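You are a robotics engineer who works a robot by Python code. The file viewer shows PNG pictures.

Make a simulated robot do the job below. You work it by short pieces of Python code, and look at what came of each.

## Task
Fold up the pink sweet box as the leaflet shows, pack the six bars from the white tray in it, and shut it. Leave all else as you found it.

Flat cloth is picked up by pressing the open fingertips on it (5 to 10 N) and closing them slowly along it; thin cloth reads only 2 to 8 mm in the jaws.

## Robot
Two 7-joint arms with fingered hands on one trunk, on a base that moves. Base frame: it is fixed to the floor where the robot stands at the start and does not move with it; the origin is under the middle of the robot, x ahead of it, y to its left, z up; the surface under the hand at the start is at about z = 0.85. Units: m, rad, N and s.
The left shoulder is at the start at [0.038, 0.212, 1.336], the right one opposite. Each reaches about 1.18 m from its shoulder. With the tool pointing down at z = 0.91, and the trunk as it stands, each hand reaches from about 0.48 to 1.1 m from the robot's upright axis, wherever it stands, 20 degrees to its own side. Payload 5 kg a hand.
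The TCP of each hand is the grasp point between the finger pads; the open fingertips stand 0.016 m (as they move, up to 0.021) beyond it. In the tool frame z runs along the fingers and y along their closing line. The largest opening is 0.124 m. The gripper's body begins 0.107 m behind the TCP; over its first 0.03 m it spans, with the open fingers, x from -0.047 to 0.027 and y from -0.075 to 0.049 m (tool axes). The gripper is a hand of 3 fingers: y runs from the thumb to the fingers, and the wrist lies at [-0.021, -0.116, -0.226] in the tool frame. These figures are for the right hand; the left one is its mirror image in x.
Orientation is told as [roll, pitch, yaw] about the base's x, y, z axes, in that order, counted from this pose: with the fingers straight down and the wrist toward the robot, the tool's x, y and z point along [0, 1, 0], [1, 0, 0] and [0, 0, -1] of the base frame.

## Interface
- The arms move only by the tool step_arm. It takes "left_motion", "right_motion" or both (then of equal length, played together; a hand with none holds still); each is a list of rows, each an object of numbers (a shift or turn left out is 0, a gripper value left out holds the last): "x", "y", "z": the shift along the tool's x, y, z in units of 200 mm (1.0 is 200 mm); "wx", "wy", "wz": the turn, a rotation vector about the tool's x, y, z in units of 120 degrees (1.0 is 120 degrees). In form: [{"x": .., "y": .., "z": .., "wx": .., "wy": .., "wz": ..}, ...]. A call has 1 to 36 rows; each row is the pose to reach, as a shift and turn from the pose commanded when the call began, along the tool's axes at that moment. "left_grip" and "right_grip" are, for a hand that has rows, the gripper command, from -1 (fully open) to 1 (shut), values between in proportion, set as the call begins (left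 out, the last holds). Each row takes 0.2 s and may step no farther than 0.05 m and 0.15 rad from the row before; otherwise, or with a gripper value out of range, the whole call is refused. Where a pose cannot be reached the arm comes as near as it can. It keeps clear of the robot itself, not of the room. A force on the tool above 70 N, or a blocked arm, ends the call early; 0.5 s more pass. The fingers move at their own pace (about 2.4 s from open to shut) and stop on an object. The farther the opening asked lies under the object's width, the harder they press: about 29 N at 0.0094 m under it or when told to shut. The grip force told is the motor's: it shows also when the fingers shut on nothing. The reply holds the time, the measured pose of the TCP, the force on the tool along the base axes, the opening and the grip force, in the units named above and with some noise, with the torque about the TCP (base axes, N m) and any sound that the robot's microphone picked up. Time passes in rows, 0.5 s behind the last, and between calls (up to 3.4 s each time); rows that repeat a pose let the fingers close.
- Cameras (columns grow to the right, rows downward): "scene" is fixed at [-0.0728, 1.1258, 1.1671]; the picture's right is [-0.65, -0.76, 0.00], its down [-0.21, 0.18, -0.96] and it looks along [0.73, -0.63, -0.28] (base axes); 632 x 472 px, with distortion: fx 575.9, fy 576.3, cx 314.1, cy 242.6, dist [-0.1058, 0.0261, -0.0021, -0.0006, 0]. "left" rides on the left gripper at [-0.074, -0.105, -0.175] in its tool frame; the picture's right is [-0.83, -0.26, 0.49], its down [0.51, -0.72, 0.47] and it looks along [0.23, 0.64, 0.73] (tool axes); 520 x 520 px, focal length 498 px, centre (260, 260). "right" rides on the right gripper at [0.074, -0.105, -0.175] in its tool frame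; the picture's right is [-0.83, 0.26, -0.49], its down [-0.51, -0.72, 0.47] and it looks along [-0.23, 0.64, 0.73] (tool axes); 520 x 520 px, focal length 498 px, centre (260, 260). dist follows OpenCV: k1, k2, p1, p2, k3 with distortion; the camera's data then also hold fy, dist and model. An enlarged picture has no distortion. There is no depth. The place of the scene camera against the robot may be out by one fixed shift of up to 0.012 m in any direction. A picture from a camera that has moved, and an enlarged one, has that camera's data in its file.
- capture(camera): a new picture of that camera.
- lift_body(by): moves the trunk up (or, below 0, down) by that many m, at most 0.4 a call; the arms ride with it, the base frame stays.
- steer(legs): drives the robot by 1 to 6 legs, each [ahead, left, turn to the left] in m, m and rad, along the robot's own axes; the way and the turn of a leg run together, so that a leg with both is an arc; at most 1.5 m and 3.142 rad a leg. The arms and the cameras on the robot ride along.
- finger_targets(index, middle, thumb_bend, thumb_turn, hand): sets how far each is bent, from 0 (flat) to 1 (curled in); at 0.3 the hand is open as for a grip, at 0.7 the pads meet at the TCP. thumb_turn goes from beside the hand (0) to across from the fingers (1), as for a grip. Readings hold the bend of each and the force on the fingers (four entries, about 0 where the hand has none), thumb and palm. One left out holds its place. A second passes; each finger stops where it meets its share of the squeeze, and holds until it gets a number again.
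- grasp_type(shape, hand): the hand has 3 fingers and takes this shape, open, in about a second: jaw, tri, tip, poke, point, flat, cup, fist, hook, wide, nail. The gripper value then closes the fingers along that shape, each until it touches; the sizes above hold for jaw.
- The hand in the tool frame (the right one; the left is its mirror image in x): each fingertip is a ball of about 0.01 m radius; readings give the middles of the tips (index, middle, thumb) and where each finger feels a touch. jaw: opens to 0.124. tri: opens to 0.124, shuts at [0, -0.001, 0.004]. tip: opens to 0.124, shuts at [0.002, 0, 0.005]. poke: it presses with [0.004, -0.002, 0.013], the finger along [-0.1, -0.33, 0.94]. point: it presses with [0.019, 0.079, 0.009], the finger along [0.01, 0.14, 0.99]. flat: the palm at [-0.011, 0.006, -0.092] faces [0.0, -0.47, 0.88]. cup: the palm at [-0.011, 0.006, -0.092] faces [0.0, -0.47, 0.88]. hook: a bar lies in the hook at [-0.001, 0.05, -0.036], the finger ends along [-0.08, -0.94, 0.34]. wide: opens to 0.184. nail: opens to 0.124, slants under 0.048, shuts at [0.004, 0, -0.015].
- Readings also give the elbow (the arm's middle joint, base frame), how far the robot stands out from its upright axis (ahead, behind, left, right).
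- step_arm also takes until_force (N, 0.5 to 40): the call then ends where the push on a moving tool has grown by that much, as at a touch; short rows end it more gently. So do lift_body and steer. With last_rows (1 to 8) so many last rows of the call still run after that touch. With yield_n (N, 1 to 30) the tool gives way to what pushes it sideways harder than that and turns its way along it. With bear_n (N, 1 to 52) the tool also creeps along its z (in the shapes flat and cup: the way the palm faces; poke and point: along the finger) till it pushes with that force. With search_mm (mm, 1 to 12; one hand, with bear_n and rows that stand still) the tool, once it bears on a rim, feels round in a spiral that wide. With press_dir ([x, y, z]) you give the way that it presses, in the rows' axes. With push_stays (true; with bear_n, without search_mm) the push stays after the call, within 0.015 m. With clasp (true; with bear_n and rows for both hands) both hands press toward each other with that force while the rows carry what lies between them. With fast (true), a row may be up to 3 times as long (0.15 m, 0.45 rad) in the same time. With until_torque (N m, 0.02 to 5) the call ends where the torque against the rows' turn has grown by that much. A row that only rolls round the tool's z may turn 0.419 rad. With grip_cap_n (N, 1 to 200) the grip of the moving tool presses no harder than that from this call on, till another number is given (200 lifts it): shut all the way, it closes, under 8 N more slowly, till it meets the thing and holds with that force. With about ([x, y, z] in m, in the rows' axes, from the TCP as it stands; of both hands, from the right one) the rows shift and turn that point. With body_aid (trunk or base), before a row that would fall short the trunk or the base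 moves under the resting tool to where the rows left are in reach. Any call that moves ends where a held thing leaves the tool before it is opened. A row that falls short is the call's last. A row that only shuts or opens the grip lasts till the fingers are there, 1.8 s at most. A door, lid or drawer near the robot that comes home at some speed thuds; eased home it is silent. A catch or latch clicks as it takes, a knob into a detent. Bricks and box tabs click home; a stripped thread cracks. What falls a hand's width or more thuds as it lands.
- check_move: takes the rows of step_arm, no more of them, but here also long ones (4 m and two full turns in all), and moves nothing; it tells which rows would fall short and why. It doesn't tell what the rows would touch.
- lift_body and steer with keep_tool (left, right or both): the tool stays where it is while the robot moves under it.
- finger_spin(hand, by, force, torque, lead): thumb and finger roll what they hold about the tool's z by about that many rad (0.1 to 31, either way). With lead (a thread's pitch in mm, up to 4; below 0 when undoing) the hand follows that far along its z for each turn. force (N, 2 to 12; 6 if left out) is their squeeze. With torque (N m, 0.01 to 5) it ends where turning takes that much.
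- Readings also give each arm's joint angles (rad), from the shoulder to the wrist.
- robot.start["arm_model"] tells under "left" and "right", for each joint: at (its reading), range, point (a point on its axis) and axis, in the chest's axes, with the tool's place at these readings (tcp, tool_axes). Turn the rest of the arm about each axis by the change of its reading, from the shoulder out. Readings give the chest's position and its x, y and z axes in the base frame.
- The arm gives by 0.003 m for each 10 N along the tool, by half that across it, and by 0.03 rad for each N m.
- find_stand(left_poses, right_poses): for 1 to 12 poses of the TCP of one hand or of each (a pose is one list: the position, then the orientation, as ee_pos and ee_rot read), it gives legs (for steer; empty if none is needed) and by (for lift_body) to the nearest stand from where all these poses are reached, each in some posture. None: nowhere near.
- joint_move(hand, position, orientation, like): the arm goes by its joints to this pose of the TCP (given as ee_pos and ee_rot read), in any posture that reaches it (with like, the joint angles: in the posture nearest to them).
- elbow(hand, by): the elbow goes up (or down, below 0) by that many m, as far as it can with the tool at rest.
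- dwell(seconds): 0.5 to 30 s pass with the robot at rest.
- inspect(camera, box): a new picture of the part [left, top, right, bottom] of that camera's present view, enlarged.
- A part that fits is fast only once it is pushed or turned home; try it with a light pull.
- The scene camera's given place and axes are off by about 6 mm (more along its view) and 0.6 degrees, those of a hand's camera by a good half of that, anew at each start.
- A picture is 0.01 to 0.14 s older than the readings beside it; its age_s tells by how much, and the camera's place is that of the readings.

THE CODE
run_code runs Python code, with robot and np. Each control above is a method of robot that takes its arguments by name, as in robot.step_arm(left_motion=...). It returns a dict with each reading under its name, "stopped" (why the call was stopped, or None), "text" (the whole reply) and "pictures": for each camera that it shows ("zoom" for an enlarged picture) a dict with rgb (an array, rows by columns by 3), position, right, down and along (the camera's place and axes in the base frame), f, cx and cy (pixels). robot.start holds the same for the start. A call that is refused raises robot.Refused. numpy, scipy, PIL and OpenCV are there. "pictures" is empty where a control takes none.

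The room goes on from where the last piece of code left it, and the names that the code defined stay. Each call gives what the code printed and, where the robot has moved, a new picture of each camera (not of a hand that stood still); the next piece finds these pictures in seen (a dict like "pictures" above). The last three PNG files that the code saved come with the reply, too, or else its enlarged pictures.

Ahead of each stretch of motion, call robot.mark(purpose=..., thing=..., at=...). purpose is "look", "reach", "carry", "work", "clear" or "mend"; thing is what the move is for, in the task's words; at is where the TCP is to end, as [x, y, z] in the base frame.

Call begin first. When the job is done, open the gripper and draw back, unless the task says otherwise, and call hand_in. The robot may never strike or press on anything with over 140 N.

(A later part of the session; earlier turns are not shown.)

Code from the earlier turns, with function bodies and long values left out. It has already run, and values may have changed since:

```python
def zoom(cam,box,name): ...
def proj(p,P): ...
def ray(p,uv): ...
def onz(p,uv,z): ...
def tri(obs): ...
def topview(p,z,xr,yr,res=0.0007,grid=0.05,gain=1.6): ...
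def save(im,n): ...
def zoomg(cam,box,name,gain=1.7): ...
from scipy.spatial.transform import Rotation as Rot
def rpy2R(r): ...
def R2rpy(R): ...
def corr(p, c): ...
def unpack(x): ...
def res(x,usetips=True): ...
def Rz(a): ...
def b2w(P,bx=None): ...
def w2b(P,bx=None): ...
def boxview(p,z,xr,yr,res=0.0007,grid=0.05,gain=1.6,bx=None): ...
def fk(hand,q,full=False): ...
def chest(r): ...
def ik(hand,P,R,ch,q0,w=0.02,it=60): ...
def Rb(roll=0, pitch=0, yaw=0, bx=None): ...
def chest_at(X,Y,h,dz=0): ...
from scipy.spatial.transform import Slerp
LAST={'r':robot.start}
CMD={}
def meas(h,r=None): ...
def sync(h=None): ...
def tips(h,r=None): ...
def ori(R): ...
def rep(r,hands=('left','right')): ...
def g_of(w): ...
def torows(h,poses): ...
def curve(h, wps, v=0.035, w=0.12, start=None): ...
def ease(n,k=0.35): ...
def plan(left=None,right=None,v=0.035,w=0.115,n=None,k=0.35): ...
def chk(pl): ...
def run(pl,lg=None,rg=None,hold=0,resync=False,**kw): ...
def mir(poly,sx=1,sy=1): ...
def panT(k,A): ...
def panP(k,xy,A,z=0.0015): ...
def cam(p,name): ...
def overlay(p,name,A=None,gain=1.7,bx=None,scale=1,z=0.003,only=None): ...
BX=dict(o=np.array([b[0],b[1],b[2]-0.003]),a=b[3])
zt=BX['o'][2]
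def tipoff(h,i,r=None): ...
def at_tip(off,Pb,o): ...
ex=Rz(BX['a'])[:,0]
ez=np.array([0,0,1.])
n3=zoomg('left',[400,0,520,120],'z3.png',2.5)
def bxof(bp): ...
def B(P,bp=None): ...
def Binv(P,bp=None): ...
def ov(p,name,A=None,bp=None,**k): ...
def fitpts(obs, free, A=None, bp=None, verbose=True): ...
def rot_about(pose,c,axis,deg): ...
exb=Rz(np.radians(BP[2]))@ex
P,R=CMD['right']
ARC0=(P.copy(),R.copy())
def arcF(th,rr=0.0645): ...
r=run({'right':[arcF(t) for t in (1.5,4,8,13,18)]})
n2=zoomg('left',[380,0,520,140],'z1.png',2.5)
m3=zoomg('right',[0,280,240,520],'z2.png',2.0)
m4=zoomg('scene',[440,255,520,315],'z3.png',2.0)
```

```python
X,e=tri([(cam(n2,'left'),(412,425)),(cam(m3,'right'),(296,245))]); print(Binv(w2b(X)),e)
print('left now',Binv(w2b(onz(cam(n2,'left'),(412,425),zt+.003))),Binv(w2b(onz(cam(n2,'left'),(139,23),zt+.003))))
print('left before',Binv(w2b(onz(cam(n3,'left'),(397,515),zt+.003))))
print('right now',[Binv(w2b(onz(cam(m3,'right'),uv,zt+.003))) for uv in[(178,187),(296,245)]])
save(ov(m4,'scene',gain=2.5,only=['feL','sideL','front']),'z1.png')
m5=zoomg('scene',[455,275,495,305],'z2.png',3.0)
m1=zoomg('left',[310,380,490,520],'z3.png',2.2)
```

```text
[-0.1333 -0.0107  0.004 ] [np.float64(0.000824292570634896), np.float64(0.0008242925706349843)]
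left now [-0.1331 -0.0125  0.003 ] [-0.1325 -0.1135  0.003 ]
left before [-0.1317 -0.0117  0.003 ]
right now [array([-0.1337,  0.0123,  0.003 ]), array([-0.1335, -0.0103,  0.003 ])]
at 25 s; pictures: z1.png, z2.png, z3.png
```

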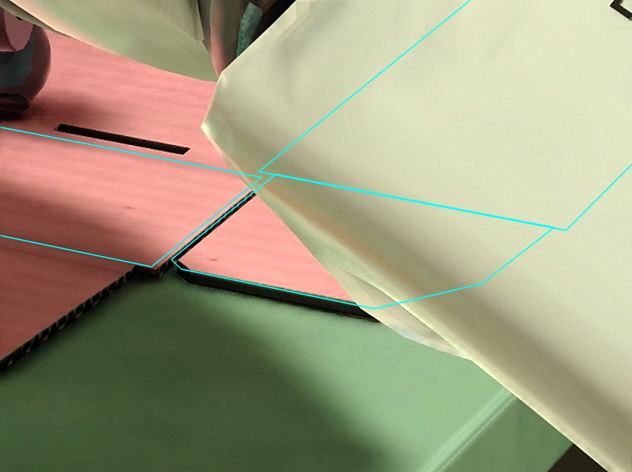

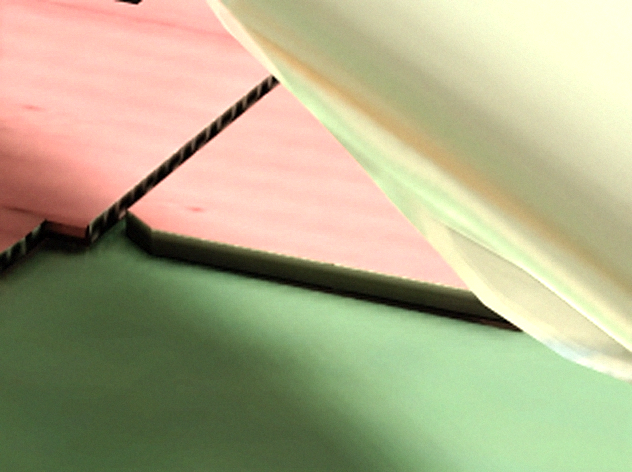

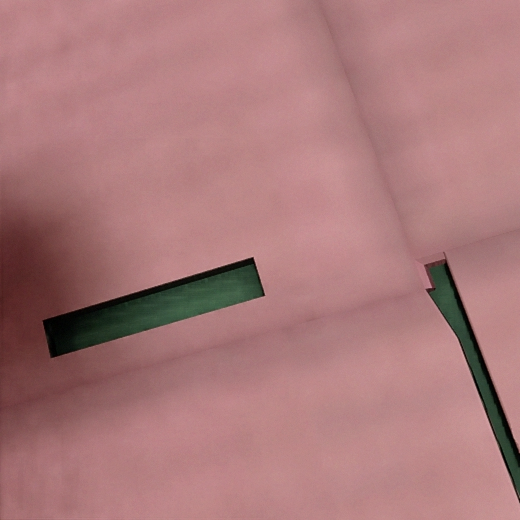

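```python
def touch(h): return LAST['r'].get(h+'_touch')
TH_R=np.array([0.0026,-0.033,-0.0163]); o=(0,-6,1)
robot.mark(purpose='mend',thing='front wall, nail back on its edge',at=list(b2w(at_tip(TH_R,(-0.137,-0.056,0.012),o)[0])))
r=run(plan(right=[at_tip(TH_R,(-0.1405,-0.056,0.019),o),at_tip(TH_R,(-0.139,-0.056,0.0118),o)],v=0.007))
print(tips('right'),touch('right'))
P,R=CMD['right']
r=run({'right':[(P,R)]*5},bear_n=6,press_dir=[float(v) for v in R.T@exb])
print(tips('right'),r['right_fingertips'],touch('right'))
n2=zoomg('left',[420,0,520,100],'z1.png',2.8)
```

```text
t 25.9 stopped: None | []
  right P [-0.1035 -0.057  -0.0012] rpy [-0.3 -6.3  0.8] F [ 0.1 -0.6 -0.3] open 0.0447 gf 0.0 ff [0.0, 0.0, 0.0, 0.0, 0.0, 0.0] elbow [-0.59 -0.28  0.03]
   ["right joints allow a turn about the tool's z of: [0.698, -5.061]"]
[[-0.0731 -0.053   0.0175]
 [-0.114  -0.0707  0.056 ]
 [-0.1387 -0.0546  0.0116]] None
t 27.3 stopped: None | []
  right P [-0.1013 -0.0574 -0.0006] rpy [-0.2 -6.2  1. ] F [-5.7 -0.9  0.1] open 0.0444 gf 0.0 ff [0.1, 0.0, 0.0, 0.0, 5.3, 0.0] elbow [-0.59 -0.28  0.03]
   ["right joints allow a turn about the tool's z of: [0.698, -5.061]"]
[[-0.0709 -0.0534  0.018 ]
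 [-0.1116 -0.0712  0.0566]
 [-0.1367 -0.0544  0.0122]] [[0.0034, 0.0323, -0.0152], [-0.0139, -0.0043, -0.0579], [0.0035, -0.0338, -0.0165]] [None, None, [-0.0021, -0.0262, -0.0052]]
at 27 s; pictures: scene, right, z1.png
```

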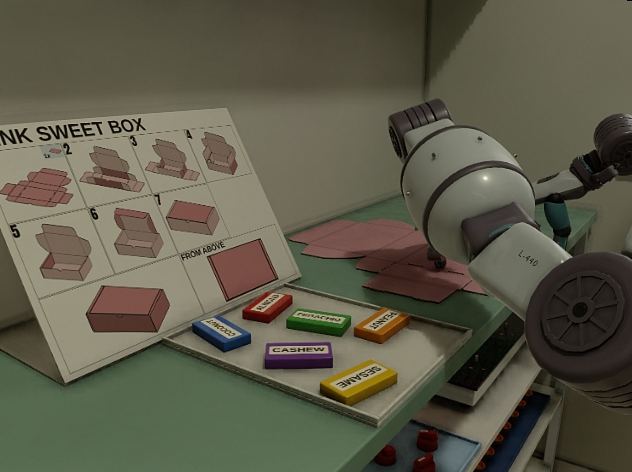

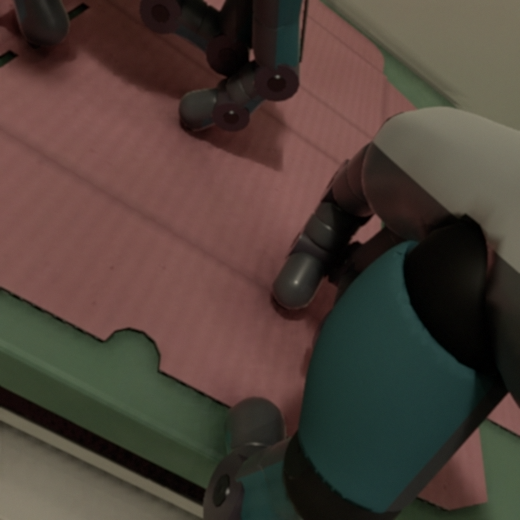

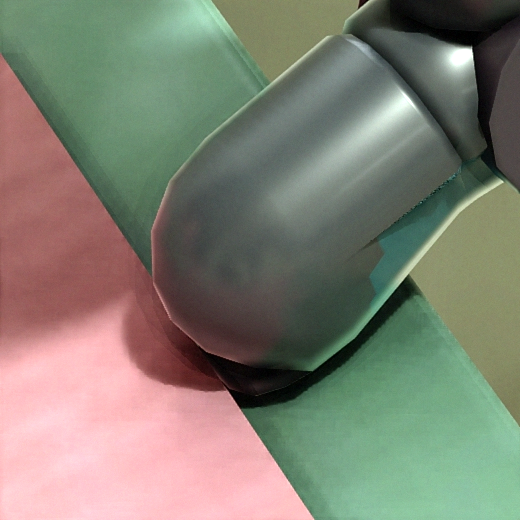

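```python
def arcseg(h,inw,t0,t1,rr,F,n,shrink=0.0005,rot=0):
    P,R=CMD[h]; f=lambda t,r_: -inw*r_*np.cos(np.radians(t))+ez*r_*np.sin(np.radians(t))
    ps=[(P+f(t0+(t1-t0)*u,rr-shrink*u)-f(t0,rr),R) for u in np.arange(1,n+1)/n]
    d=-f((t0+t1)/2,1.0)
    r=run({h:ps},bear_n=F,press_dir=[float(v) for v in R.T@d])
    print('   tip',tips(h)[2],touch(h)); return r
robot.mark(purpose='work',thing='front wall, fold up',at=list(b2w([-0.03,-0.057,0.055])))
r=arcseg('right',exb,0,12,0.0645,6,6)
n2=zoomg('left',[380,0,520,140],'z1.png',2.5)
```

```text
t 29.0 stopped: None | []
  right P [-0.0972 -0.0574  0.0135] rpy [-0.2 -6.2  1. ] F [ 0.5  0.1 -0.7] open 0.0446 gf 0.1 ff [0.0, 0.1, 0.1, 0.0, 0.0, 0.1] elbow [-0.58 -0.28  0.03]
   ["right joints allow a turn about the tool's z of: [0.873, -5.061]"]
   tip [-0.1327 -0.0553  0.0268] None
at 29 s; pictures: scene, right, z1.png
```

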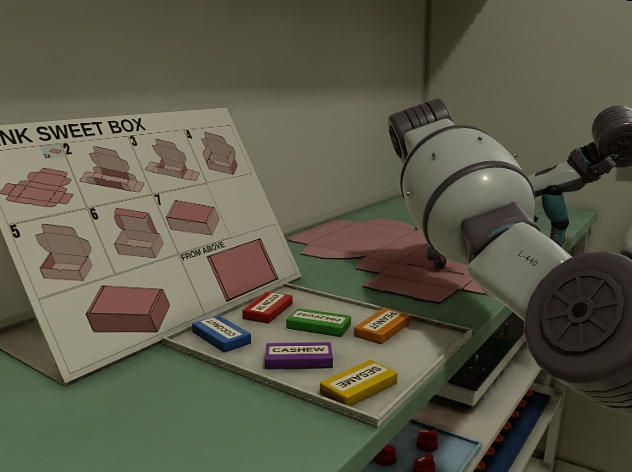

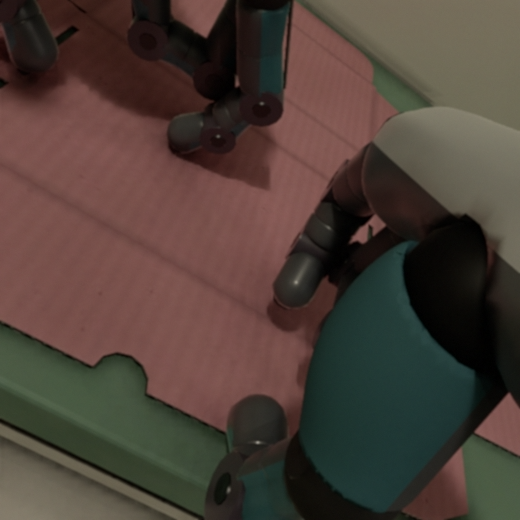

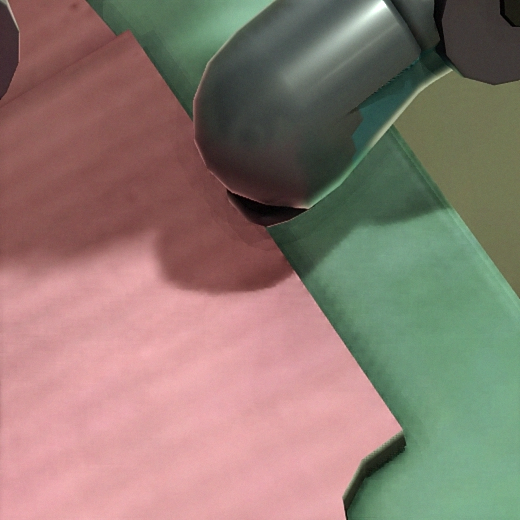

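```python
robot.mark(purpose='carry',thing='pink sweet box blank, draw it over the table edge',at=list(CMD['left'][0]-0.125*ex))
r=run({'left':[CMD['left']]*3},bear_n=9,push_stays=True)
pre={h:meas(h) for h in('left','right')}
r=robot.steer(legs=[[-0.125,0,0]]); rep(r); sync()
print(w2b([*r['robot x, y, heading'][:2],0]),np.degrees(r['robot x, y, heading'][2]-BX['a']),tips('left'))
m1=zoomg('left',[310,380,490,520],'z1.png',2.2)
m2=zoomg('left',[130,20,300,190],'z2.png',2.2)
```

```text
t 30.1 stopped: None | []
  left P [0.0009 0.0634 0.0097] rpy [ -0.1  -0.2 -79.8] F [ 2.3 -0.3  7.8] open 0.06 gf 0.1 ff [5.3, 0.0, 0.0, 0.1, 3.2, 0.0] elbow [-0.31  0.46  0.1 ]
   ["left joints allow a turn about the tool's z of: [2.967, -1.92]"]
t 31.8 stopped: None | []
  left P [-0.1239  0.0651  0.0103] rpy [  0.2  -0.3 -80. ] F [ 0.4 -0.8  9.8] open 0.0598 gf 0.1 ff [2.1, 0.1, 0.0, 0.0, 7.0, 0.0] elbow [-0.44  0.46  0.1 ]
  right P [-0.2184 -0.0569  0.0142] rpy [-0.2 -6.2  1. ] F [-0.3  0.5  0. ] open 0.0446 gf 0.1 ff [0.0, 0.0, 0.1, 0.0, 0.1, 0.1] elbow [-0.7  -0.28  0.03]
[-0.7158  0.0821 -0.8501] -0.4572307818687312 [[-0.1179  0.0263  0.0149]
 [-0.113   0.0708  0.0674]
 [-0.1324  0.1052  0.0161]]
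at 32 s; pictures: scene, right, left, z1.png, z2.png
```

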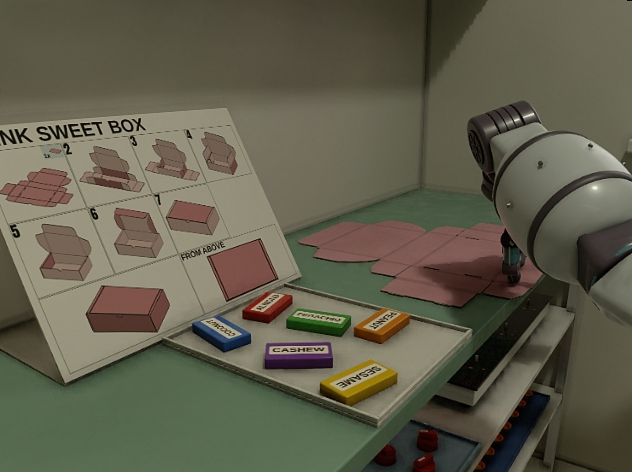

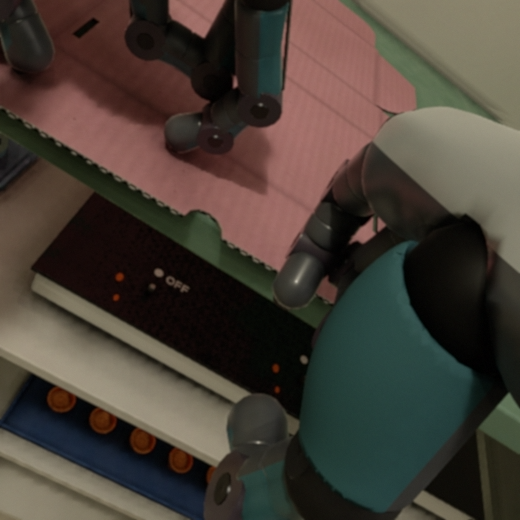

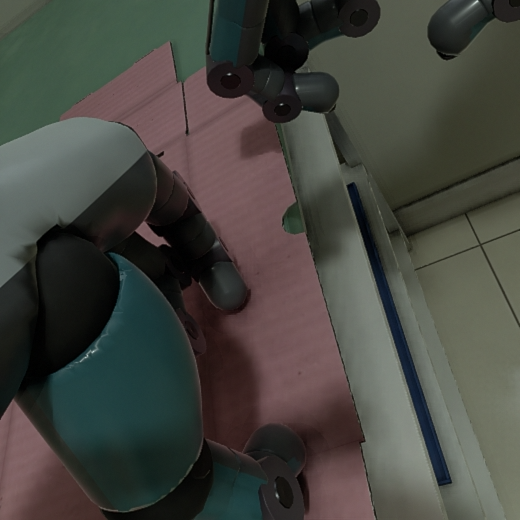

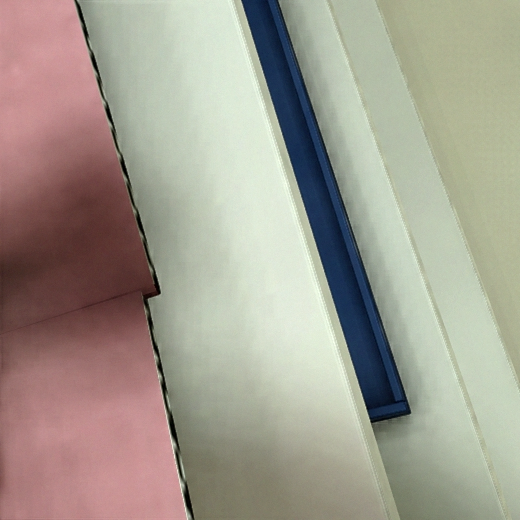

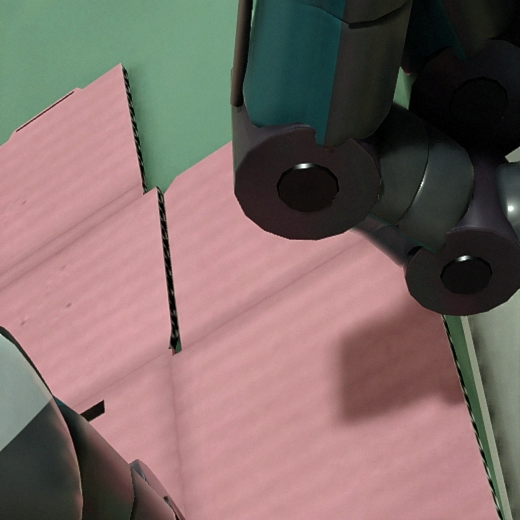

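```python
A_,BP=fitpts([(m1,'left','front',(-.1325,.1128),.003,(156,291)),(m2,'left','innerR',(-.0634,-.246),.003,(121,64)),(m2,'left','sideR',(-.0706,-.1787),.003,(158,188))],['x','y','a'],bp=[-0.03,0,1])
s1=zoomg('scene',[290,190,560,330],None)
save(ov(s1,'scene'),'z1.png')
save(np.hstack([ov(seen['left'],'left'),ov(seen['right'],'right')]),'z2.png')
print(Binv(tips('left')),Binv(tips('right')))
```

```text
fit {'x': np.float64(-23.5), 'y': np.float64(0.5), 'a': np.float64(2.7)} res mm [ 0.2  0.4 -0.2 -0.4 -0.5 -0.4]
[[-0.0931  0.0302  0.0149]
 [-0.0861  0.0744  0.0674]
 [-0.1039  0.1097  0.0161]] [[-0.1668 -0.0457  0.0328]
 [-0.2082 -0.0616  0.0714]
 [-0.2327 -0.0446  0.0275]]
at 32 s; pictures: z1.png, z2.png
```

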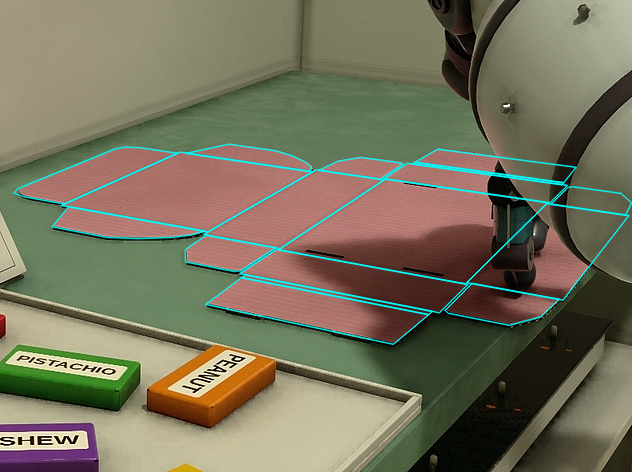

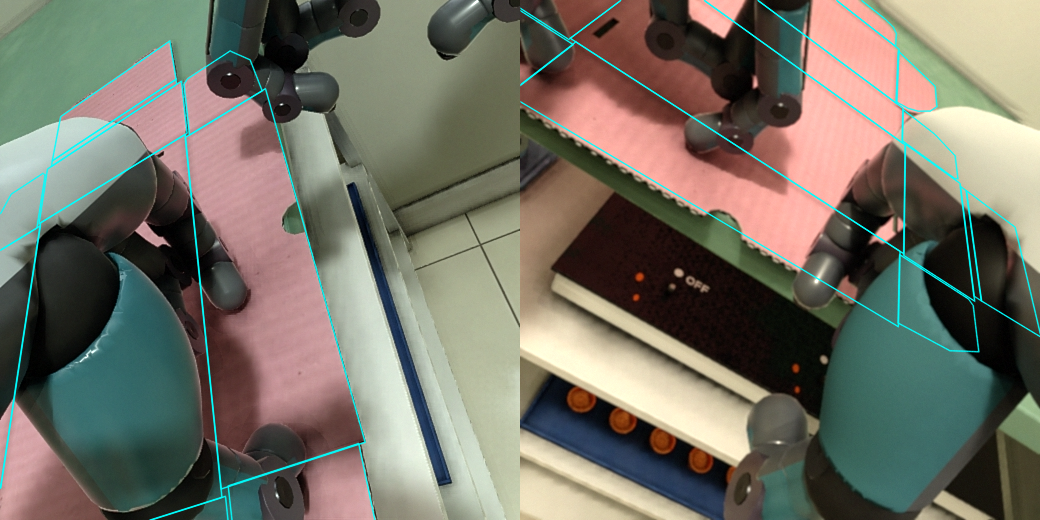

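```python
PT={'right':np.array([0.019,0.079,-0.001]),'left':np.array([-0.019,0.079,-0.001])}
def Rfing(az,slope,sup,h='right',fd=(0.01,0.14,0.99)):
    # finger points along azimuth az (deg, 0 = +X, 90 = +Y), slope deg down; sup: 0 = handshake, + = back of the hand down
    s=1 if h=='right' else -1
    a,e=np.radians(az),np.radians(slope)
    d=np.array([np.cos(a)*np.cos(e),np.sin(a)*np.cos(e),-np.sin(e)])
    yh=s*np.array([np.sin(a),-np.cos(a),0]); dn=np.cross(d,yh); dn*=-np.sign(dn[2])
    y=np.cos(np.radians(sup))*yh+np.sin(np.radians(sup))*dn
    W=np.array([np.cross(y,d),y,d]).T
    f=np.array(fd,float)*[s,1,1]; f/=np.linalg.norm(f); yy=np.array([0,1.,0])-f*f[1]; yy/=np.linalg.norm(yy)
    T=np.array([np.cross(yy,f),yy,f]).T
    return Rz(BX['a'])@W@T.T
def armchk(h,poses,q=None,show=True):
    r=LAST['r']; q=r[h+'_joint angles'] if q is None else q
    for P,R in poses:
        q,e,m,pts=ik(h,b2w(P),R,chest(r),q)
        if show: print(h,np.round(P,3),'err %.3f %.3f marg %.2f'%(e[0],e[1],m),np.round(q,2),'elbow',np.round(w2b(pts[3]),2),'wrist',np.round(w2b(pts[5]),2))
    return q
for az,sl,su in[(80,33,30),(90,35,20),(90,40,0),(70,33,40),(100,35,20),(60,30,45)]:
    print(az,sl,su)
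    armchk('right',[at_tip(PT['right'],p,Rfing(az,sl,su)) for p in[(0.025,-0.19,0.015),(-0.06,-0.095,0.045),(-0.24,-0.09,-0.015),(-0.16,-0.09,0.04)]])
```

```text
80 33 30
right [-0.051 -0.173  0.04 ] err 0.000 0.000 marg 0.72 [ 0.41  0.53  0.    1.79  1.06 -1.25  1.02] elbow [-0.59 -0.37  0.08] wrist [-0.16 -0.34  0.19]
right [-0.136 -0.078  0.07 ] err 0.000 0.000 marg 0.41 [ 0.29  0.64 -0.16  2.1   0.95 -1.14  1.35] elbow [-0.64 -0.41  0.1 ] wrist [-0.25 -0.25  0.22]
right [-0.316 -0.073  0.01 ] err 0.000 0.000 marg 0.17 [-0.22  0.69 -0.05  2.34  0.85 -0.9   1.32] elbow [-0.83 -0.43  0.15] wrist [-0.43 -0.24  0.16]
right [-0.236 -0.073  0.065] err 0.000 0.000 marg 0.21 [ 0.04  0.75 -0.11  2.3   0.91 -1.02  1.44] elbow [-0.73 -0.45  0.13] wrist [-0.35 -0.24  0.22]
90 35 20
right [-0.055 -0.193  0.028] err 0.000 0.000 marg 0.78 [ 0.46  0.6  -0.04  1.67  1.28 -1.23  0.62] elbow [-0.58 -0.4   0.1 ] wrist [-0.14 -0.38  0.17]
right [-0.14  -0.098  0.058] err 0.000 0.000 marg 0.51 [ 0.31  0.71 -0.17  2.    1.19 -1.07  0.92] elbow [-0.63 -0.44  0.12] wrist [-0.22 -0.29  0.2 ]
right [-0.32  -0.093 -0.002] err 0.000 0.000 marg 0.27 [-0.2   0.79 -0.04  2.25  1.14 -0.82  0.87] elbow [-0.81 -0.47  0.17] wrist [-0.4  -0.28  0.14]
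right [-0.24  -0.093  0.053] err 0.000 0.000 marg 0.31 [ 0.06  0.86 -0.13  2.2   1.18 -0.9   1.01] elbow [-0.72 -0.49  0.17] wrist [-0.32 -0.28  0.2 ]
90 40 0
right [-0.053 -0.21   0.007] err 0.000 0.000 marg 0.86 [ 0.46  0.61 -0.04  1.59  1.4  -1.15  0.16] elbow [-0.58 -0.4   0.1 ] wrist [-0.14 -0.41  0.15]
right [-0.138 -0.115  0.037] err 0.000 0.000 marg 0.58 [ 0.29  0.68 -0.12  1.94  1.3  -1.01  0.44] elbow [-0.64 -0.43  0.11] wrist [-0.22 -0.31  0.18]
right [-0.318 -0.11  -0.023] err 0.000 0.000 marg 0.34 [-0.21  0.72  0.01  2.17  1.3  -0.79  0.31] elbow [-0.82 -0.45  0.15] wrist [-0.4  -0.31  0.12]
right [-0.238 -0.11   0.032] err 0.000 0.000 marg 0.38 [ 0.02  0.79 -0.06  2.13  1.3  -0.86  0.48] elbow [-0.73 -0.47  0.15] wrist [-0.32 -0.31  0.17]
70 33 40
right [-0.039 -0.155  0.051] err 0.000 0.000 marg 0.63 [ 0.42  0.46 -0.    1.88  0.84 -1.33  1.41] elbow [-0.59 -0.34  0.07] wrist [-0.17 -0.3   0.21]
right [-0.124 -0.06   0.081] err 0.000 0.000 marg 0.34 [ 0.32  0.56 -0.18  2.18  0.73 -1.29  1.73] elbow [-0.63 -0.38  0.08] wrist [-0.26 -0.2   0.24]
right [-0.304 -0.055  0.021] err 0.000 0.000 marg 0.09 [-0.19  0.54 -0.07  2.42  0.6  -1.1   1.67] elbow [-0.84 -0.37  0.1 ] wrist [-0.44 -0.2   0.18]
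right [-0.224 -0.055  0.076] err 0.000 0.000 marg 0.14 [ 0.08  0.59 -0.12  2.38  0.68 -1.26  1.77] elbow [-0.73 -0.39  0.09] wrist [-0.36 -0.2   0.24]
100 35 20
right [-0.053 -0.207  0.028] err 0.000 0.000 marg 0.72 [ 0.56  0.66 -0.13  1.54  1.44 -1.29  0.44] elbow [-0.54 -0.42  0.13] wrist [-0.1  -0.41  0.17]
right [-0.138 -0.112  0.058] err 0.000 0.000 marg 0.61 [ 0.41  0.78 -0.24  1.9   1.4  -1.1   0.72] elbow [-0.6  -0.46  0.15] wrist [-0.19 -0.31  0.2 ]
right [-0.318 -0.107 -0.002] err 0.000 0.000 marg 0.35 [-0.11  0.91 -0.11  2.17  1.37 -0.84  0.66] elbow [-0.76 -0.5   0.2 ] wrist [-0.37 -0.31  0.14]
right [-0.238 -0.107  0.053] err 0.000 0.000 marg 0.40 [ 0.16  0.94 -0.2   2.11  1.42 -0.93  0.77] elbow [-0.68 -0.51  0.2 ] wrist [-0.29 -0.31  0.2 ]
60 30 45
right [-0.029 -0.145  0.056] err 0.000 0.000 marg 0.58 [ 0.4   0.35  0.03  1.94  0.68 -1.36  1.63] elbow [-0.59 -0.3   0.04] wrist [-0.18 -0.27  0.22]
right [-0.114 -0.05   0.086] err 0.000 0.000 marg 0.30 [ 0.3   0.39 -0.14  2.21  0.56 -1.39  1.9 ] elbow [-0.64 -0.31  0.04] wrist [-0.27 -0.17  0.25]
right [-0.294 -0.045  0.026] err 0.000 0.000 marg 0.06 [-0.21  0.34 -0.05  2.45  0.45 -1.19  1.79] elbow [-0.86 -0.29  0.07] wrist [-0.45 -0.17  0.19]
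right [-0.214 -0.045  0.081] err 0.000 0.000 marg 0.10 [ 0.06  0.39 -0.08  2.41  0.51 -1.37  1.9 ] elbow [-0.74 -0.31  0.04] wrist [-0.37 -0.17  0.24]
at 32 s; pictures: none, as the robot has not moved
```

```python
LT=B([-0.052,0.045,0.0])
robot.mark(purpose='reach',thing='pink sweet box blank, floor panel',at=list(b2w(LT+[0,0,0.018])))
RF=Rfing(88,35,22)
Rmid=Slerp([0,1],Rot.from_matrix([CMD['right'][1],RF]))(0.4).as_matrix()
pl=plan(left=[((-0.118,0.064,0.024),None),(LT+[0,0,0.036],(0,0,-87.3))],right=[((-0.205,-0.075,0.045),None),((-0.15,-0.14,0.075),Rmid)],v=0.025)
r=run(pl)
r=robot.grasp_type(shape='jaw',hand='left'); r=robot.grasp_type(shape='point',hand='right'); LAST['r']=r
print(r['right_fingertips'],r['right_bend'])
PT['right']=tipoff('right',0)
pl=plan(left=[(LT+[0,0,0.0245],None)],right=[at_tip(PT['right'],(0.025,-0.215,0.035),RF)],v=0.03)
r=run(pl,lg=0.08)
print(tips('left'),r['left_fingertips'],tips('right'))
```

```text
t 34.1 stopped: None | []
  left P [-0.0745  0.0424  0.0337] rpy [  0.1   0.1 -87.3] F [ 1.  -0.1 -0.2] open 0.0599 gf 0.1 ff [0.1, 0.1, 0.0, 0.0, 0.0, 0.1] elbow [-0.39  0.43  0.13]
  right P [-0.1493 -0.1389  0.0739] rpy [22.5  1.7 -6.4] F [ 0.7  0.9 -0.5] open 0.0446 gf 0.1 ff [0.0, 0.0, 0.0, 0.0, 0.1, 0.0] elbow [-0.62 -0.29  0.04]
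   ["left joints allow a turn about the tool's z of: [2.618, -2.793]", "right joints allow a turn about the tool's z of: [0.698, -3.84]"]
[[0.019, 0.0804, -0.0006], [-0.0139, -0.0086, -0.0656], [0.0239, 0.0407, -0.0329]] [0.27, 0.98, 0.94, 0.59]
t 39.1 stopped: None | []
  left P [-0.0757  0.0443  0.0213] rpy [  0.1   0.1 -87.3] F [-0.3 -0.3  0.2] open 0.0798 gf 0.1 ff [0.1, 0.0, 0.1, 0.0, 0.1, 0.0] elbow [-0.39  0.43  0.12]
  right P [-0.0548 -0.2119  0.0488] rpy [ 57.   11.1 -13.8] F [ 0.1  1.4 -0.2] open 0.0 gf 0.0 ff [0.0, 0.0, 0.0, 0.1, 0.0, 0.0] elbow [-0.54 -0.27  0.05]
   ["left joints allow a turn about the tool's z of: [2.618, -2.793]", "right joints allow a turn about the tool's z of: [2.793, -2.967]"]
[[-0.0808 -0.0056  0.0161]
 [-0.059  -0.0046  0.0162]
 [-0.0781  0.0955  0.0172]] [[-0.0074, 0.0496, 0.0052], [0.0144, 0.0497, 0.005], [0.0, -0.0512, 0.0042]] [[ 0.0244 -0.2118  0.0335]
 [-0.0604 -0.2769  0.0784]
 [-0.0089 -0.2315  0.07  ]]
at 39 s; pictures: scene, right, left
```

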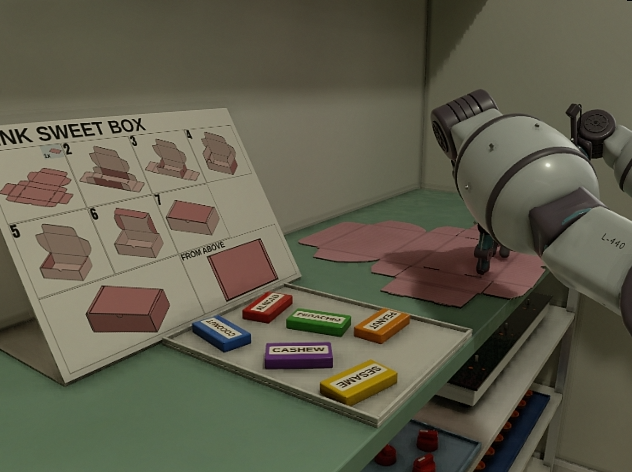

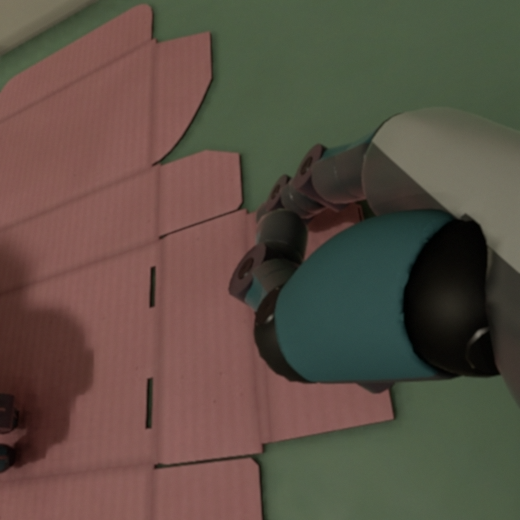

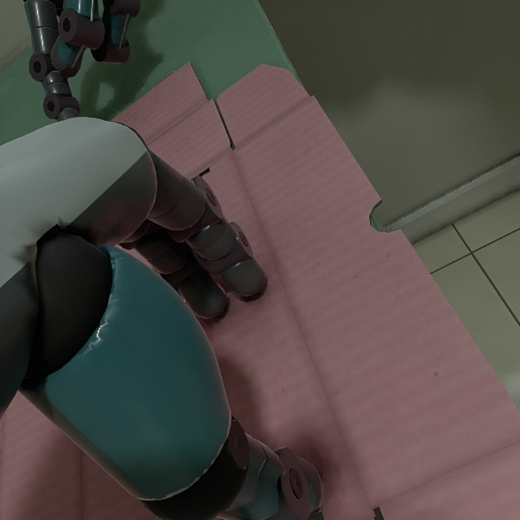

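```python
robot.mark(purpose='carry',thing='pink sweet box blank, draw it over the table edge',at=list(b2w([-0.168,0.045,0.018])))
P,R=CMD['left']
r=run({'left':[(P-0.003*ez,R)]*4},bear_n=7)
print(tips('left'),touch('left'))
P,R=CMD['left']; Pb=w2b(P)
pl=plan(left=[((-0.120,0.045,Pb[2]),(0,0,-88.7))],v=0.012)
r=run(pl,bear_n=7)
print(tips('left'),touch('left'))
s1=zoomg('scene',[290,190,590,330],'z1.png')
```

```text
t 40.4 stopped: None | []
  left P [-0.0745  0.0408  0.0185] rpy [ -0.3  -0.1 -87.3] F [-0.8  0.9  8.2] open 0.0799 gf 0.1 ff [0.0, 5.7, 0.0, 0.0, 2.5, 0.0] elbow [-0.39  0.43  0.12]
   ["left joints allow a turn about the tool's z of: [2.618, -2.793]"]
[[-0.0807 -0.0096  0.0136]
 [-0.0571 -0.0079  0.0139]
 [-0.077   0.092   0.0141]] [None, [0.0119, 0.0486, 0.0161], [-0.0056, -0.0579, 0.0156]]
t 41.6 stopped: None | []
  left P [-0.1184  0.0465  0.0189] rpy [ -0.4  -0.4 -88.3] F [ 1.3 -1.3  6.3] open 0.0808 gf 0.0 ff [0.1, 6.1, 0.0, 0.0, 0.0, 0.0] elbow [-0.41  0.45  0.11]
   ["left joints allow a turn about the tool's z of: [2.793, -2.793]"]
[[-0.125  -0.0027  0.0146]
 [-0.101  -0.0041  0.0149]
 [-0.1199  0.0977  0.0144]] [None, [0.0104, 0.0502, 0.0153], None]
at 42 s; pictures: scene, left, z1.png
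```

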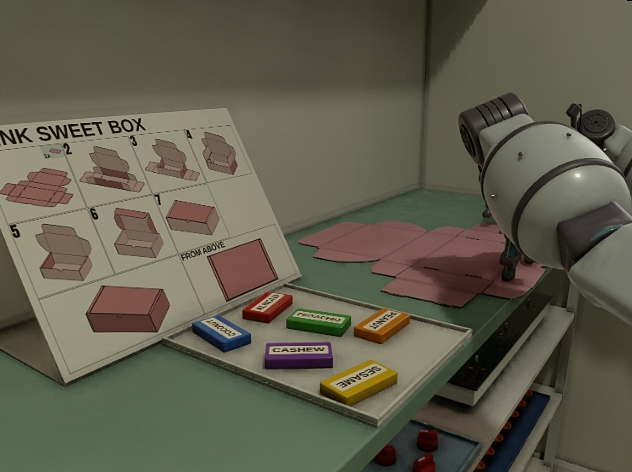

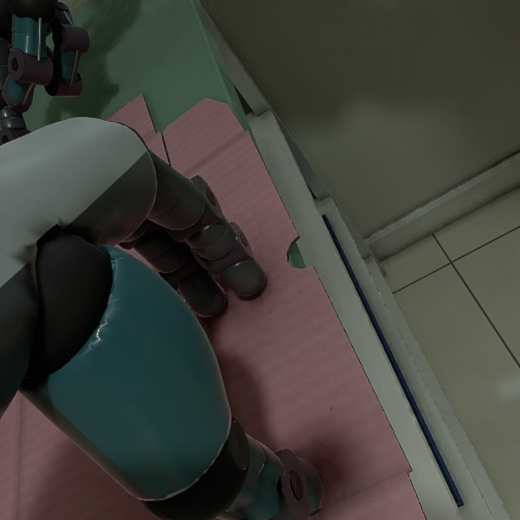

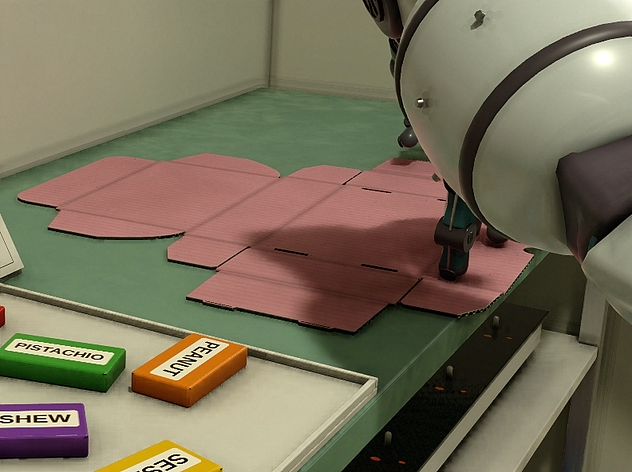

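```python
robot.mark(purpose='mend',thing='pink sweet box blank, fingertips behind its side panels',at=list(b2w([0.047,0.167,0.018])))
r=robot.finger_targets(hand='right',thumb_bend=0.3,thumb_turn=0.97); LAST['r']=r
print(r['right_fingertips'],r['right_bend'])
TH_L=np.array([0.0,-0.0512,0.0042]); oL=(-6,0,-88)
Pl=w2b(CMD['left'][0])
pl=plan(left=[(Pl+[0.008,0.004,0.012],None),at_tip(TH_L,(0.0,0.195,0.032),oL),at_tip(TH_L,(0.046,0.218,0.026),oL),at_tip(TH_L,(0.047,0.218,0.0145),oL)],
        right=[at_tip(PT['right'],(0.062,-0.212,0.028),RF),at_tip(PT['right'],(0.068,-0.212,0.014),RF)],v=0.025)
r=run(pl,hold=1)
print(tips('left'),tips('right'),touch('left'),touch('right'))
```

```text
[[0.0195, 0.0783, 0.0], [-0.0143, -0.008, -0.0697], [0.0078, -0.0588, 0.0044]] [0.28, 1.0, 0.36, 0.95]
t 45.5 stopped: None | []
  left P [0.0483 0.1678 0.019 ] rpy [ -5.1   0.7 -88.4] F [-0.5  0.1  2.2] open 0.0796 gf 0.0 ff [0.1, 0.1, 0.0, 0.0, 3.2, 0.0] elbow [-0.34  0.45  0.18]
  right P [-0.0137 -0.211   0.0282] rpy [ 57.   11.1 -13.8] F [-0.6 -0.3  1. ] open 0.1363 gf 0.0 ff [0.0, 0.0, 0.0, 0.0, 0.1, 0.0] elbow [-0.51 -0.27  0.06]
   ["left joints allow a turn about the tool's z of: [2.094, -3.316]", "right joints allow a turn about the tool's z of: [2.618, -2.094]"]
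[[0.0416 0.1184 0.0189]
 [0.0646 0.1189 0.0186]
 [0.0467 0.2184 0.0103]] [[ 0.0655 -0.2108  0.0129]
 [-0.0193 -0.2759  0.0578]
 [-0.0784 -0.1963  0.0593]] [None, None, [-0.0061, -0.058, 0.0157]] None
at 45 s; pictures: scene, right, left
```

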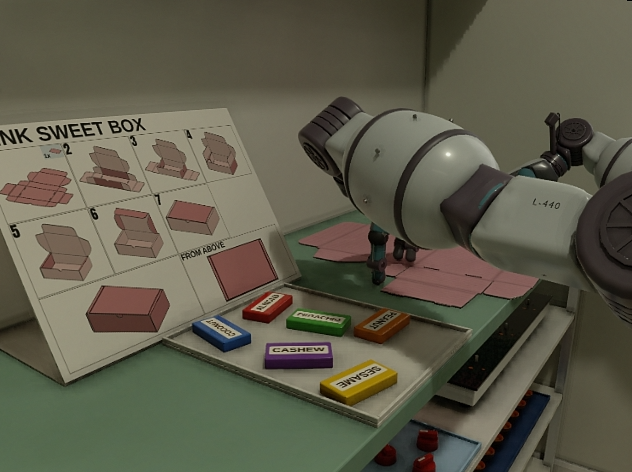

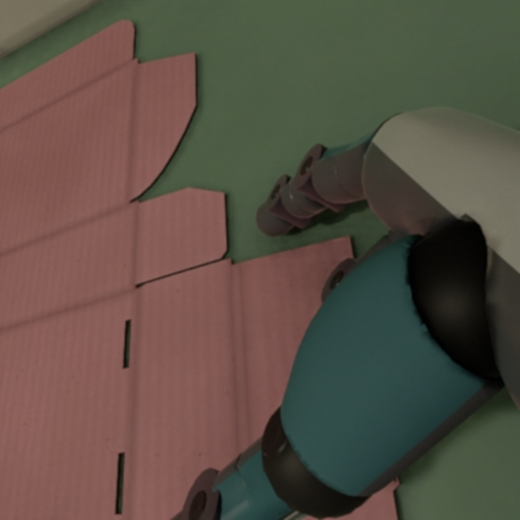

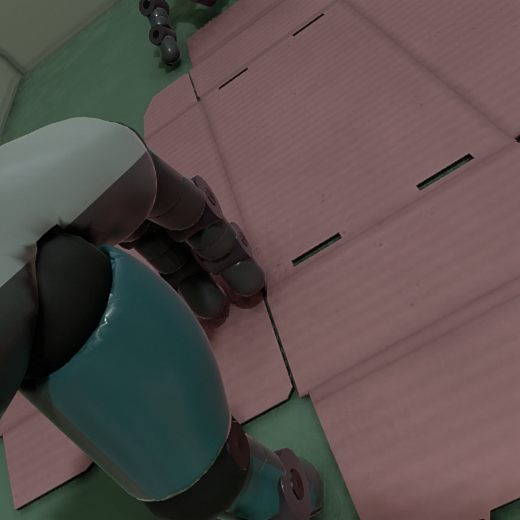

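```python
def sync(h=None):
    r=LAST['r']
    for k in([h] if h else['left','right']):
        P,R=meas(k); F=np.array(r[k+'_force']); T=np.array(r[k+'_wrist_torque'])
        if np.linalg.norm(F)>2.0:
            f=R.T@F; P=P-R@(f*np.array([0.00015,0.00015,0.0003])); R=Rot.from_rotvec(-0.03*T).as_matrix()@R
        CMD[k]=(P,R)
sync(); PT['right']=tipoff('right',0)
dL=np.array([-0.045,0.214,0.0110])-tips('left')[2]; dR=np.array([-0.045,-0.214,0.0110])-tips('right')[0]
Pl=w2b(CMD['left'][0]); Pr=w2b(CMD['right'][0])
robot.mark(purpose='carry',thing='pink sweet box blank, draw it over the table edge',at=list(b2w(Pl+dL)))
pl=plan(left=[(Pl+dL*[0.06,0,1],None),(Pl+dL,None)],right=[(Pr+dR*[0.06,0,1],None),(Pr+dR,None)],v=0.011)
r=run(pl)
print(tips('left'),tips('right'),touch('left'),touch('right'))
BP=np.array([-0.117,0.0,0.0])
save(np.hstack([ov(r['pictures']['left'],'left'),ov(r['pictures']['right'],'right')]),'z1.png')
```

```text
t 48.7 stopped: None | []
  left P [-0.0443  0.1624  0.0219] rpy [ -5.3   0.8 -88.4] F [ 0.4 -0.8  0.2] open 0.0795 gf 0.1 ff [0.0, 0.0, 0.0, 0.1, 0.1, 0.1] elbow [-0.41  0.49  0.14]
  right P [-0.1233 -0.2151  0.0254] rpy [ 57.2  10.8 -14.1] F [-0.8 -0.5  1.2] open 0.1365 gf 1.0 ff [1.7, 0.0, 0.0, 0.0, 0.1, 0.0] elbow [-0.61 -0.27  0.03]
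   ["left joints allow a turn about the tool's z of: [2.443, -3.142]", "right joints allow a turn about the tool's z of: [2.618, -3.316]"]
[[-0.051   0.113   0.022 ]
 [-0.028   0.1135  0.0217]
 [-0.0463  0.2128  0.014 ]] [[-0.0441 -0.2152  0.0102]
 [-0.1291 -0.2802  0.0548]
 [-0.188  -0.2003  0.0565]] None [[0.0131, 0.0809, 0.0046], None, None]
Traceback (most recent call last):
  File "code40", line 17, in <module>
    save(np.hstack([ov(r['pictures']['left'],'left'),ov(r['pictures']['right'],'right')]),'z1.png')
                       ~~~~~~~~~~~~~^^^^^^^^
KeyError: 'left'
at 49 s; pictures: scene, right, left
```

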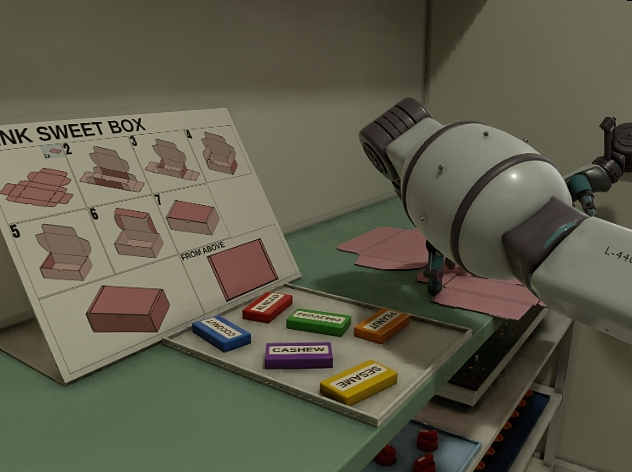

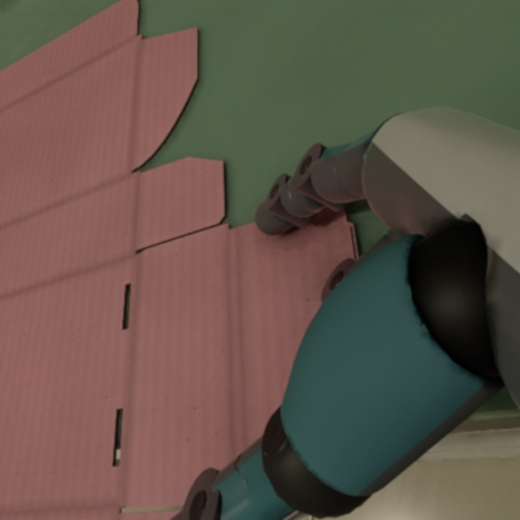

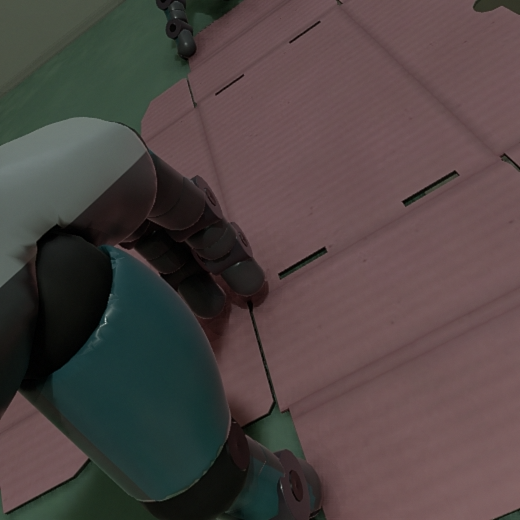

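```python
sl,sr=seen['left'],seen['right']
A_,BP=fitpts([(sl,'left','base',(.0366,.109),.003,(303,263)),(sl,'left','base',(-.0366,.109),.003,(430.5,188.5)),(sl,'left','base',(.0366,-.109),.003,(230,85)),(sl,'left','base',(-.0366,-.109),.003,(305,32.5)),
(sr,'right','base',(.0366,-.109),.003,(126.5,306.5)),(sr,'right','base',(-.0366,-.109),.003,(118,437)),(sr,'right','dustR',(.2413,-.158),.003,(197,29)),(sr,'right','beR',(.1142,-.1766),.003,(224,161))],['x','y','a'])
save(np.hstack([ov(sl,'left'),ov(sr,'right')]),'z1.png')
s1=zoomg('scene',[320,190,600,340],None); save(ov(s1,'scene'),'z2.png')
print(LAST['r']['chest position'],LAST['r']['trunk travel left (down, up)'])
```

```text
fit {'x': np.float64(-109.2), 'y': np.float64(-2.8), 'a': np.float64(1.5)} res mm [-0.2  0.7  0.5  0.4 -0.2 -0.1  0.5 -0.8  1.4 -0.5  1.5 -1.   0.1  0.3 -0.7  1.1]
[-0.1826, 0.1898, 1.342] [-0.52, 0.044]
at 49 s; pictures: z1.png, z2.png
```

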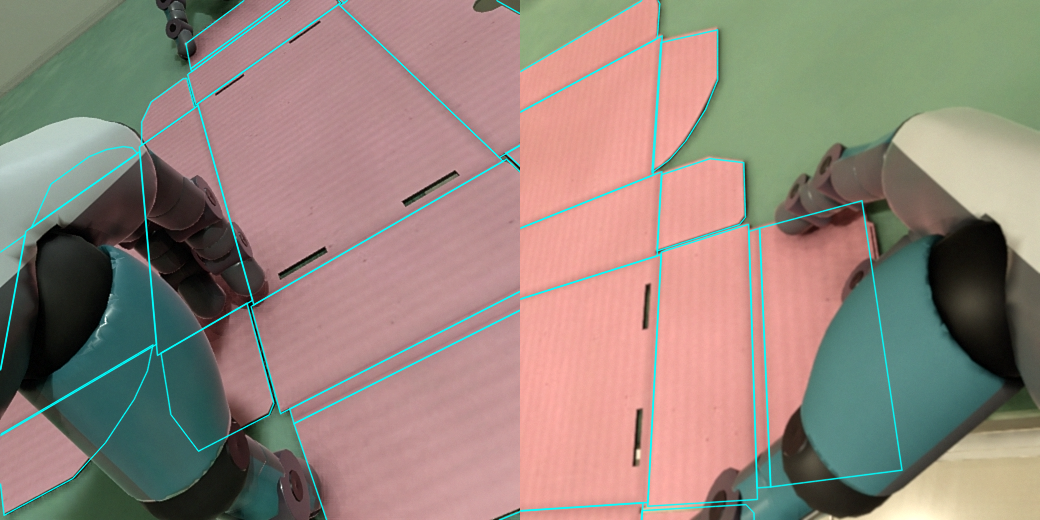

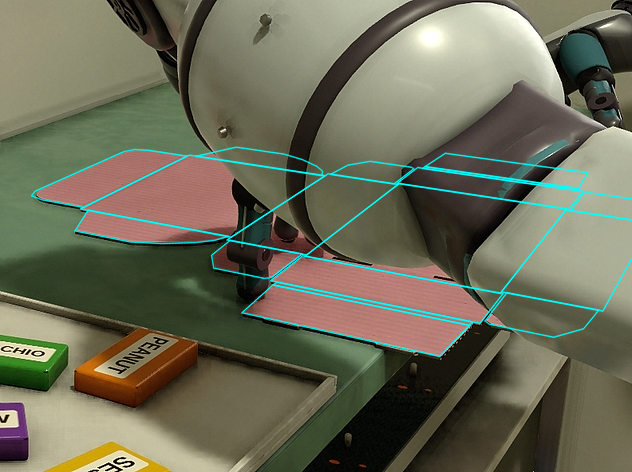

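```python
sync()
oT=(0,-16,-88.5); IX_L=np.array([-0.0074,0.0496,0.0052])
Pl=w2b(CMD['left'][0])
pT=B([-0.067,0.0,0.0])
robot.mark(purpose='reach',thing='pink sweet box blank, overhanging front of the floor panel',at=list(b2w(at_tip(IX_L,pT+[0,0,0.016],oT)[0])))
pl=plan(left=[(Pl+[-0.004,-0.004,0.012],None),at_tip(IX_L,pT+[0.02,0.015,0.03],(0,-13,-88.5)),at_tip(IX_L,pT+[0,0,0.016],oT)],
        right=[at_tip(PT['right'],(-0.03,-0.215,0.022),RF),at_tip(PT['right'],(0.042,-0.205,0.016),RF)],v=0.03)
r=run(pl)
print(tips('left'),tips('right'),touch('left'),touch('right'))
robot.mark(purpose='work',thing='pink sweet box blank, tip it over the table edge to raise the lid',at=list(CMD['left'][0]-0.011*ez))
P,R=CMD['left']; dz=tips('left')[0][2]-0.0045
r=run({'left':[(P-ez*dz*u,R) for u in(0.25,0.5,0.75,1)]})
print(tips('left'),touch('left'))
s1=zoomg('scene',[320,170,620,340],'z1.png')
pr=robot.capture(camera='right')['pictures']['right']; save(ov(pr,'right'),'z2.png')
```

```text
t 50.7 stopped: None | []
  left P [-0.1731  0.0446  0.0233] rpy [ -0.  -16.3 -88.3] F [ 0.7 -1.2  0. ] open 0.0795 gf 0.0 ff [0.0, 0.0, 0.0, 0.0, 0.0, 0.1] elbow [-0.48  0.48  0.09]
  right P [-0.0388 -0.2022  0.0318] rpy [ 57.2  11.1 -13.9] F [-0.5 -0.2  0.4] open 0.1361 gf 0.1 ff [0.0, 0.0, 0.0, 0.0, 0.0, 0.0] elbow [-0.53 -0.27  0.05]
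   ["left joints allow a turn about the tool's z of: [3.84, -1.396]", "right joints allow a turn about the tool's z of: [2.967, -2.269]"]
[[-0.1782 -0.0046  0.0171]
 [-0.1557 -0.005   0.023 ]
 [-0.174   0.0954  0.0196]] [[ 0.0403 -0.2021  0.0163]
 [-0.0445 -0.2672  0.0612]
 [-0.1035 -0.1875  0.0631]] None None
t 52.0 stopped: None | []
  left P [-0.1727  0.0454  0.011 ] rpy [ -0.4 -16.4 -88.4] F [-0.   0.2  8. ] open 0.0795 gf 0.0 ff [0.0, 4.5, 0.0, 0.0, 2.0, 0.0] elbow [-0.49  0.48  0.09]
   ["left joints allow a turn about the tool's z of: [3.84, -1.396]"]
[[-0.1781 -0.0045  0.0047]
 [-0.1552 -0.0031  0.0121]
 [-0.1734  0.0963  0.007 ]] [None, [0.0164, 0.0483, 0.0144], [-0.0052, -0.0581, 0.0143]]
at 52 s; pictures: scene, right, left, z1.png, z2.png
```

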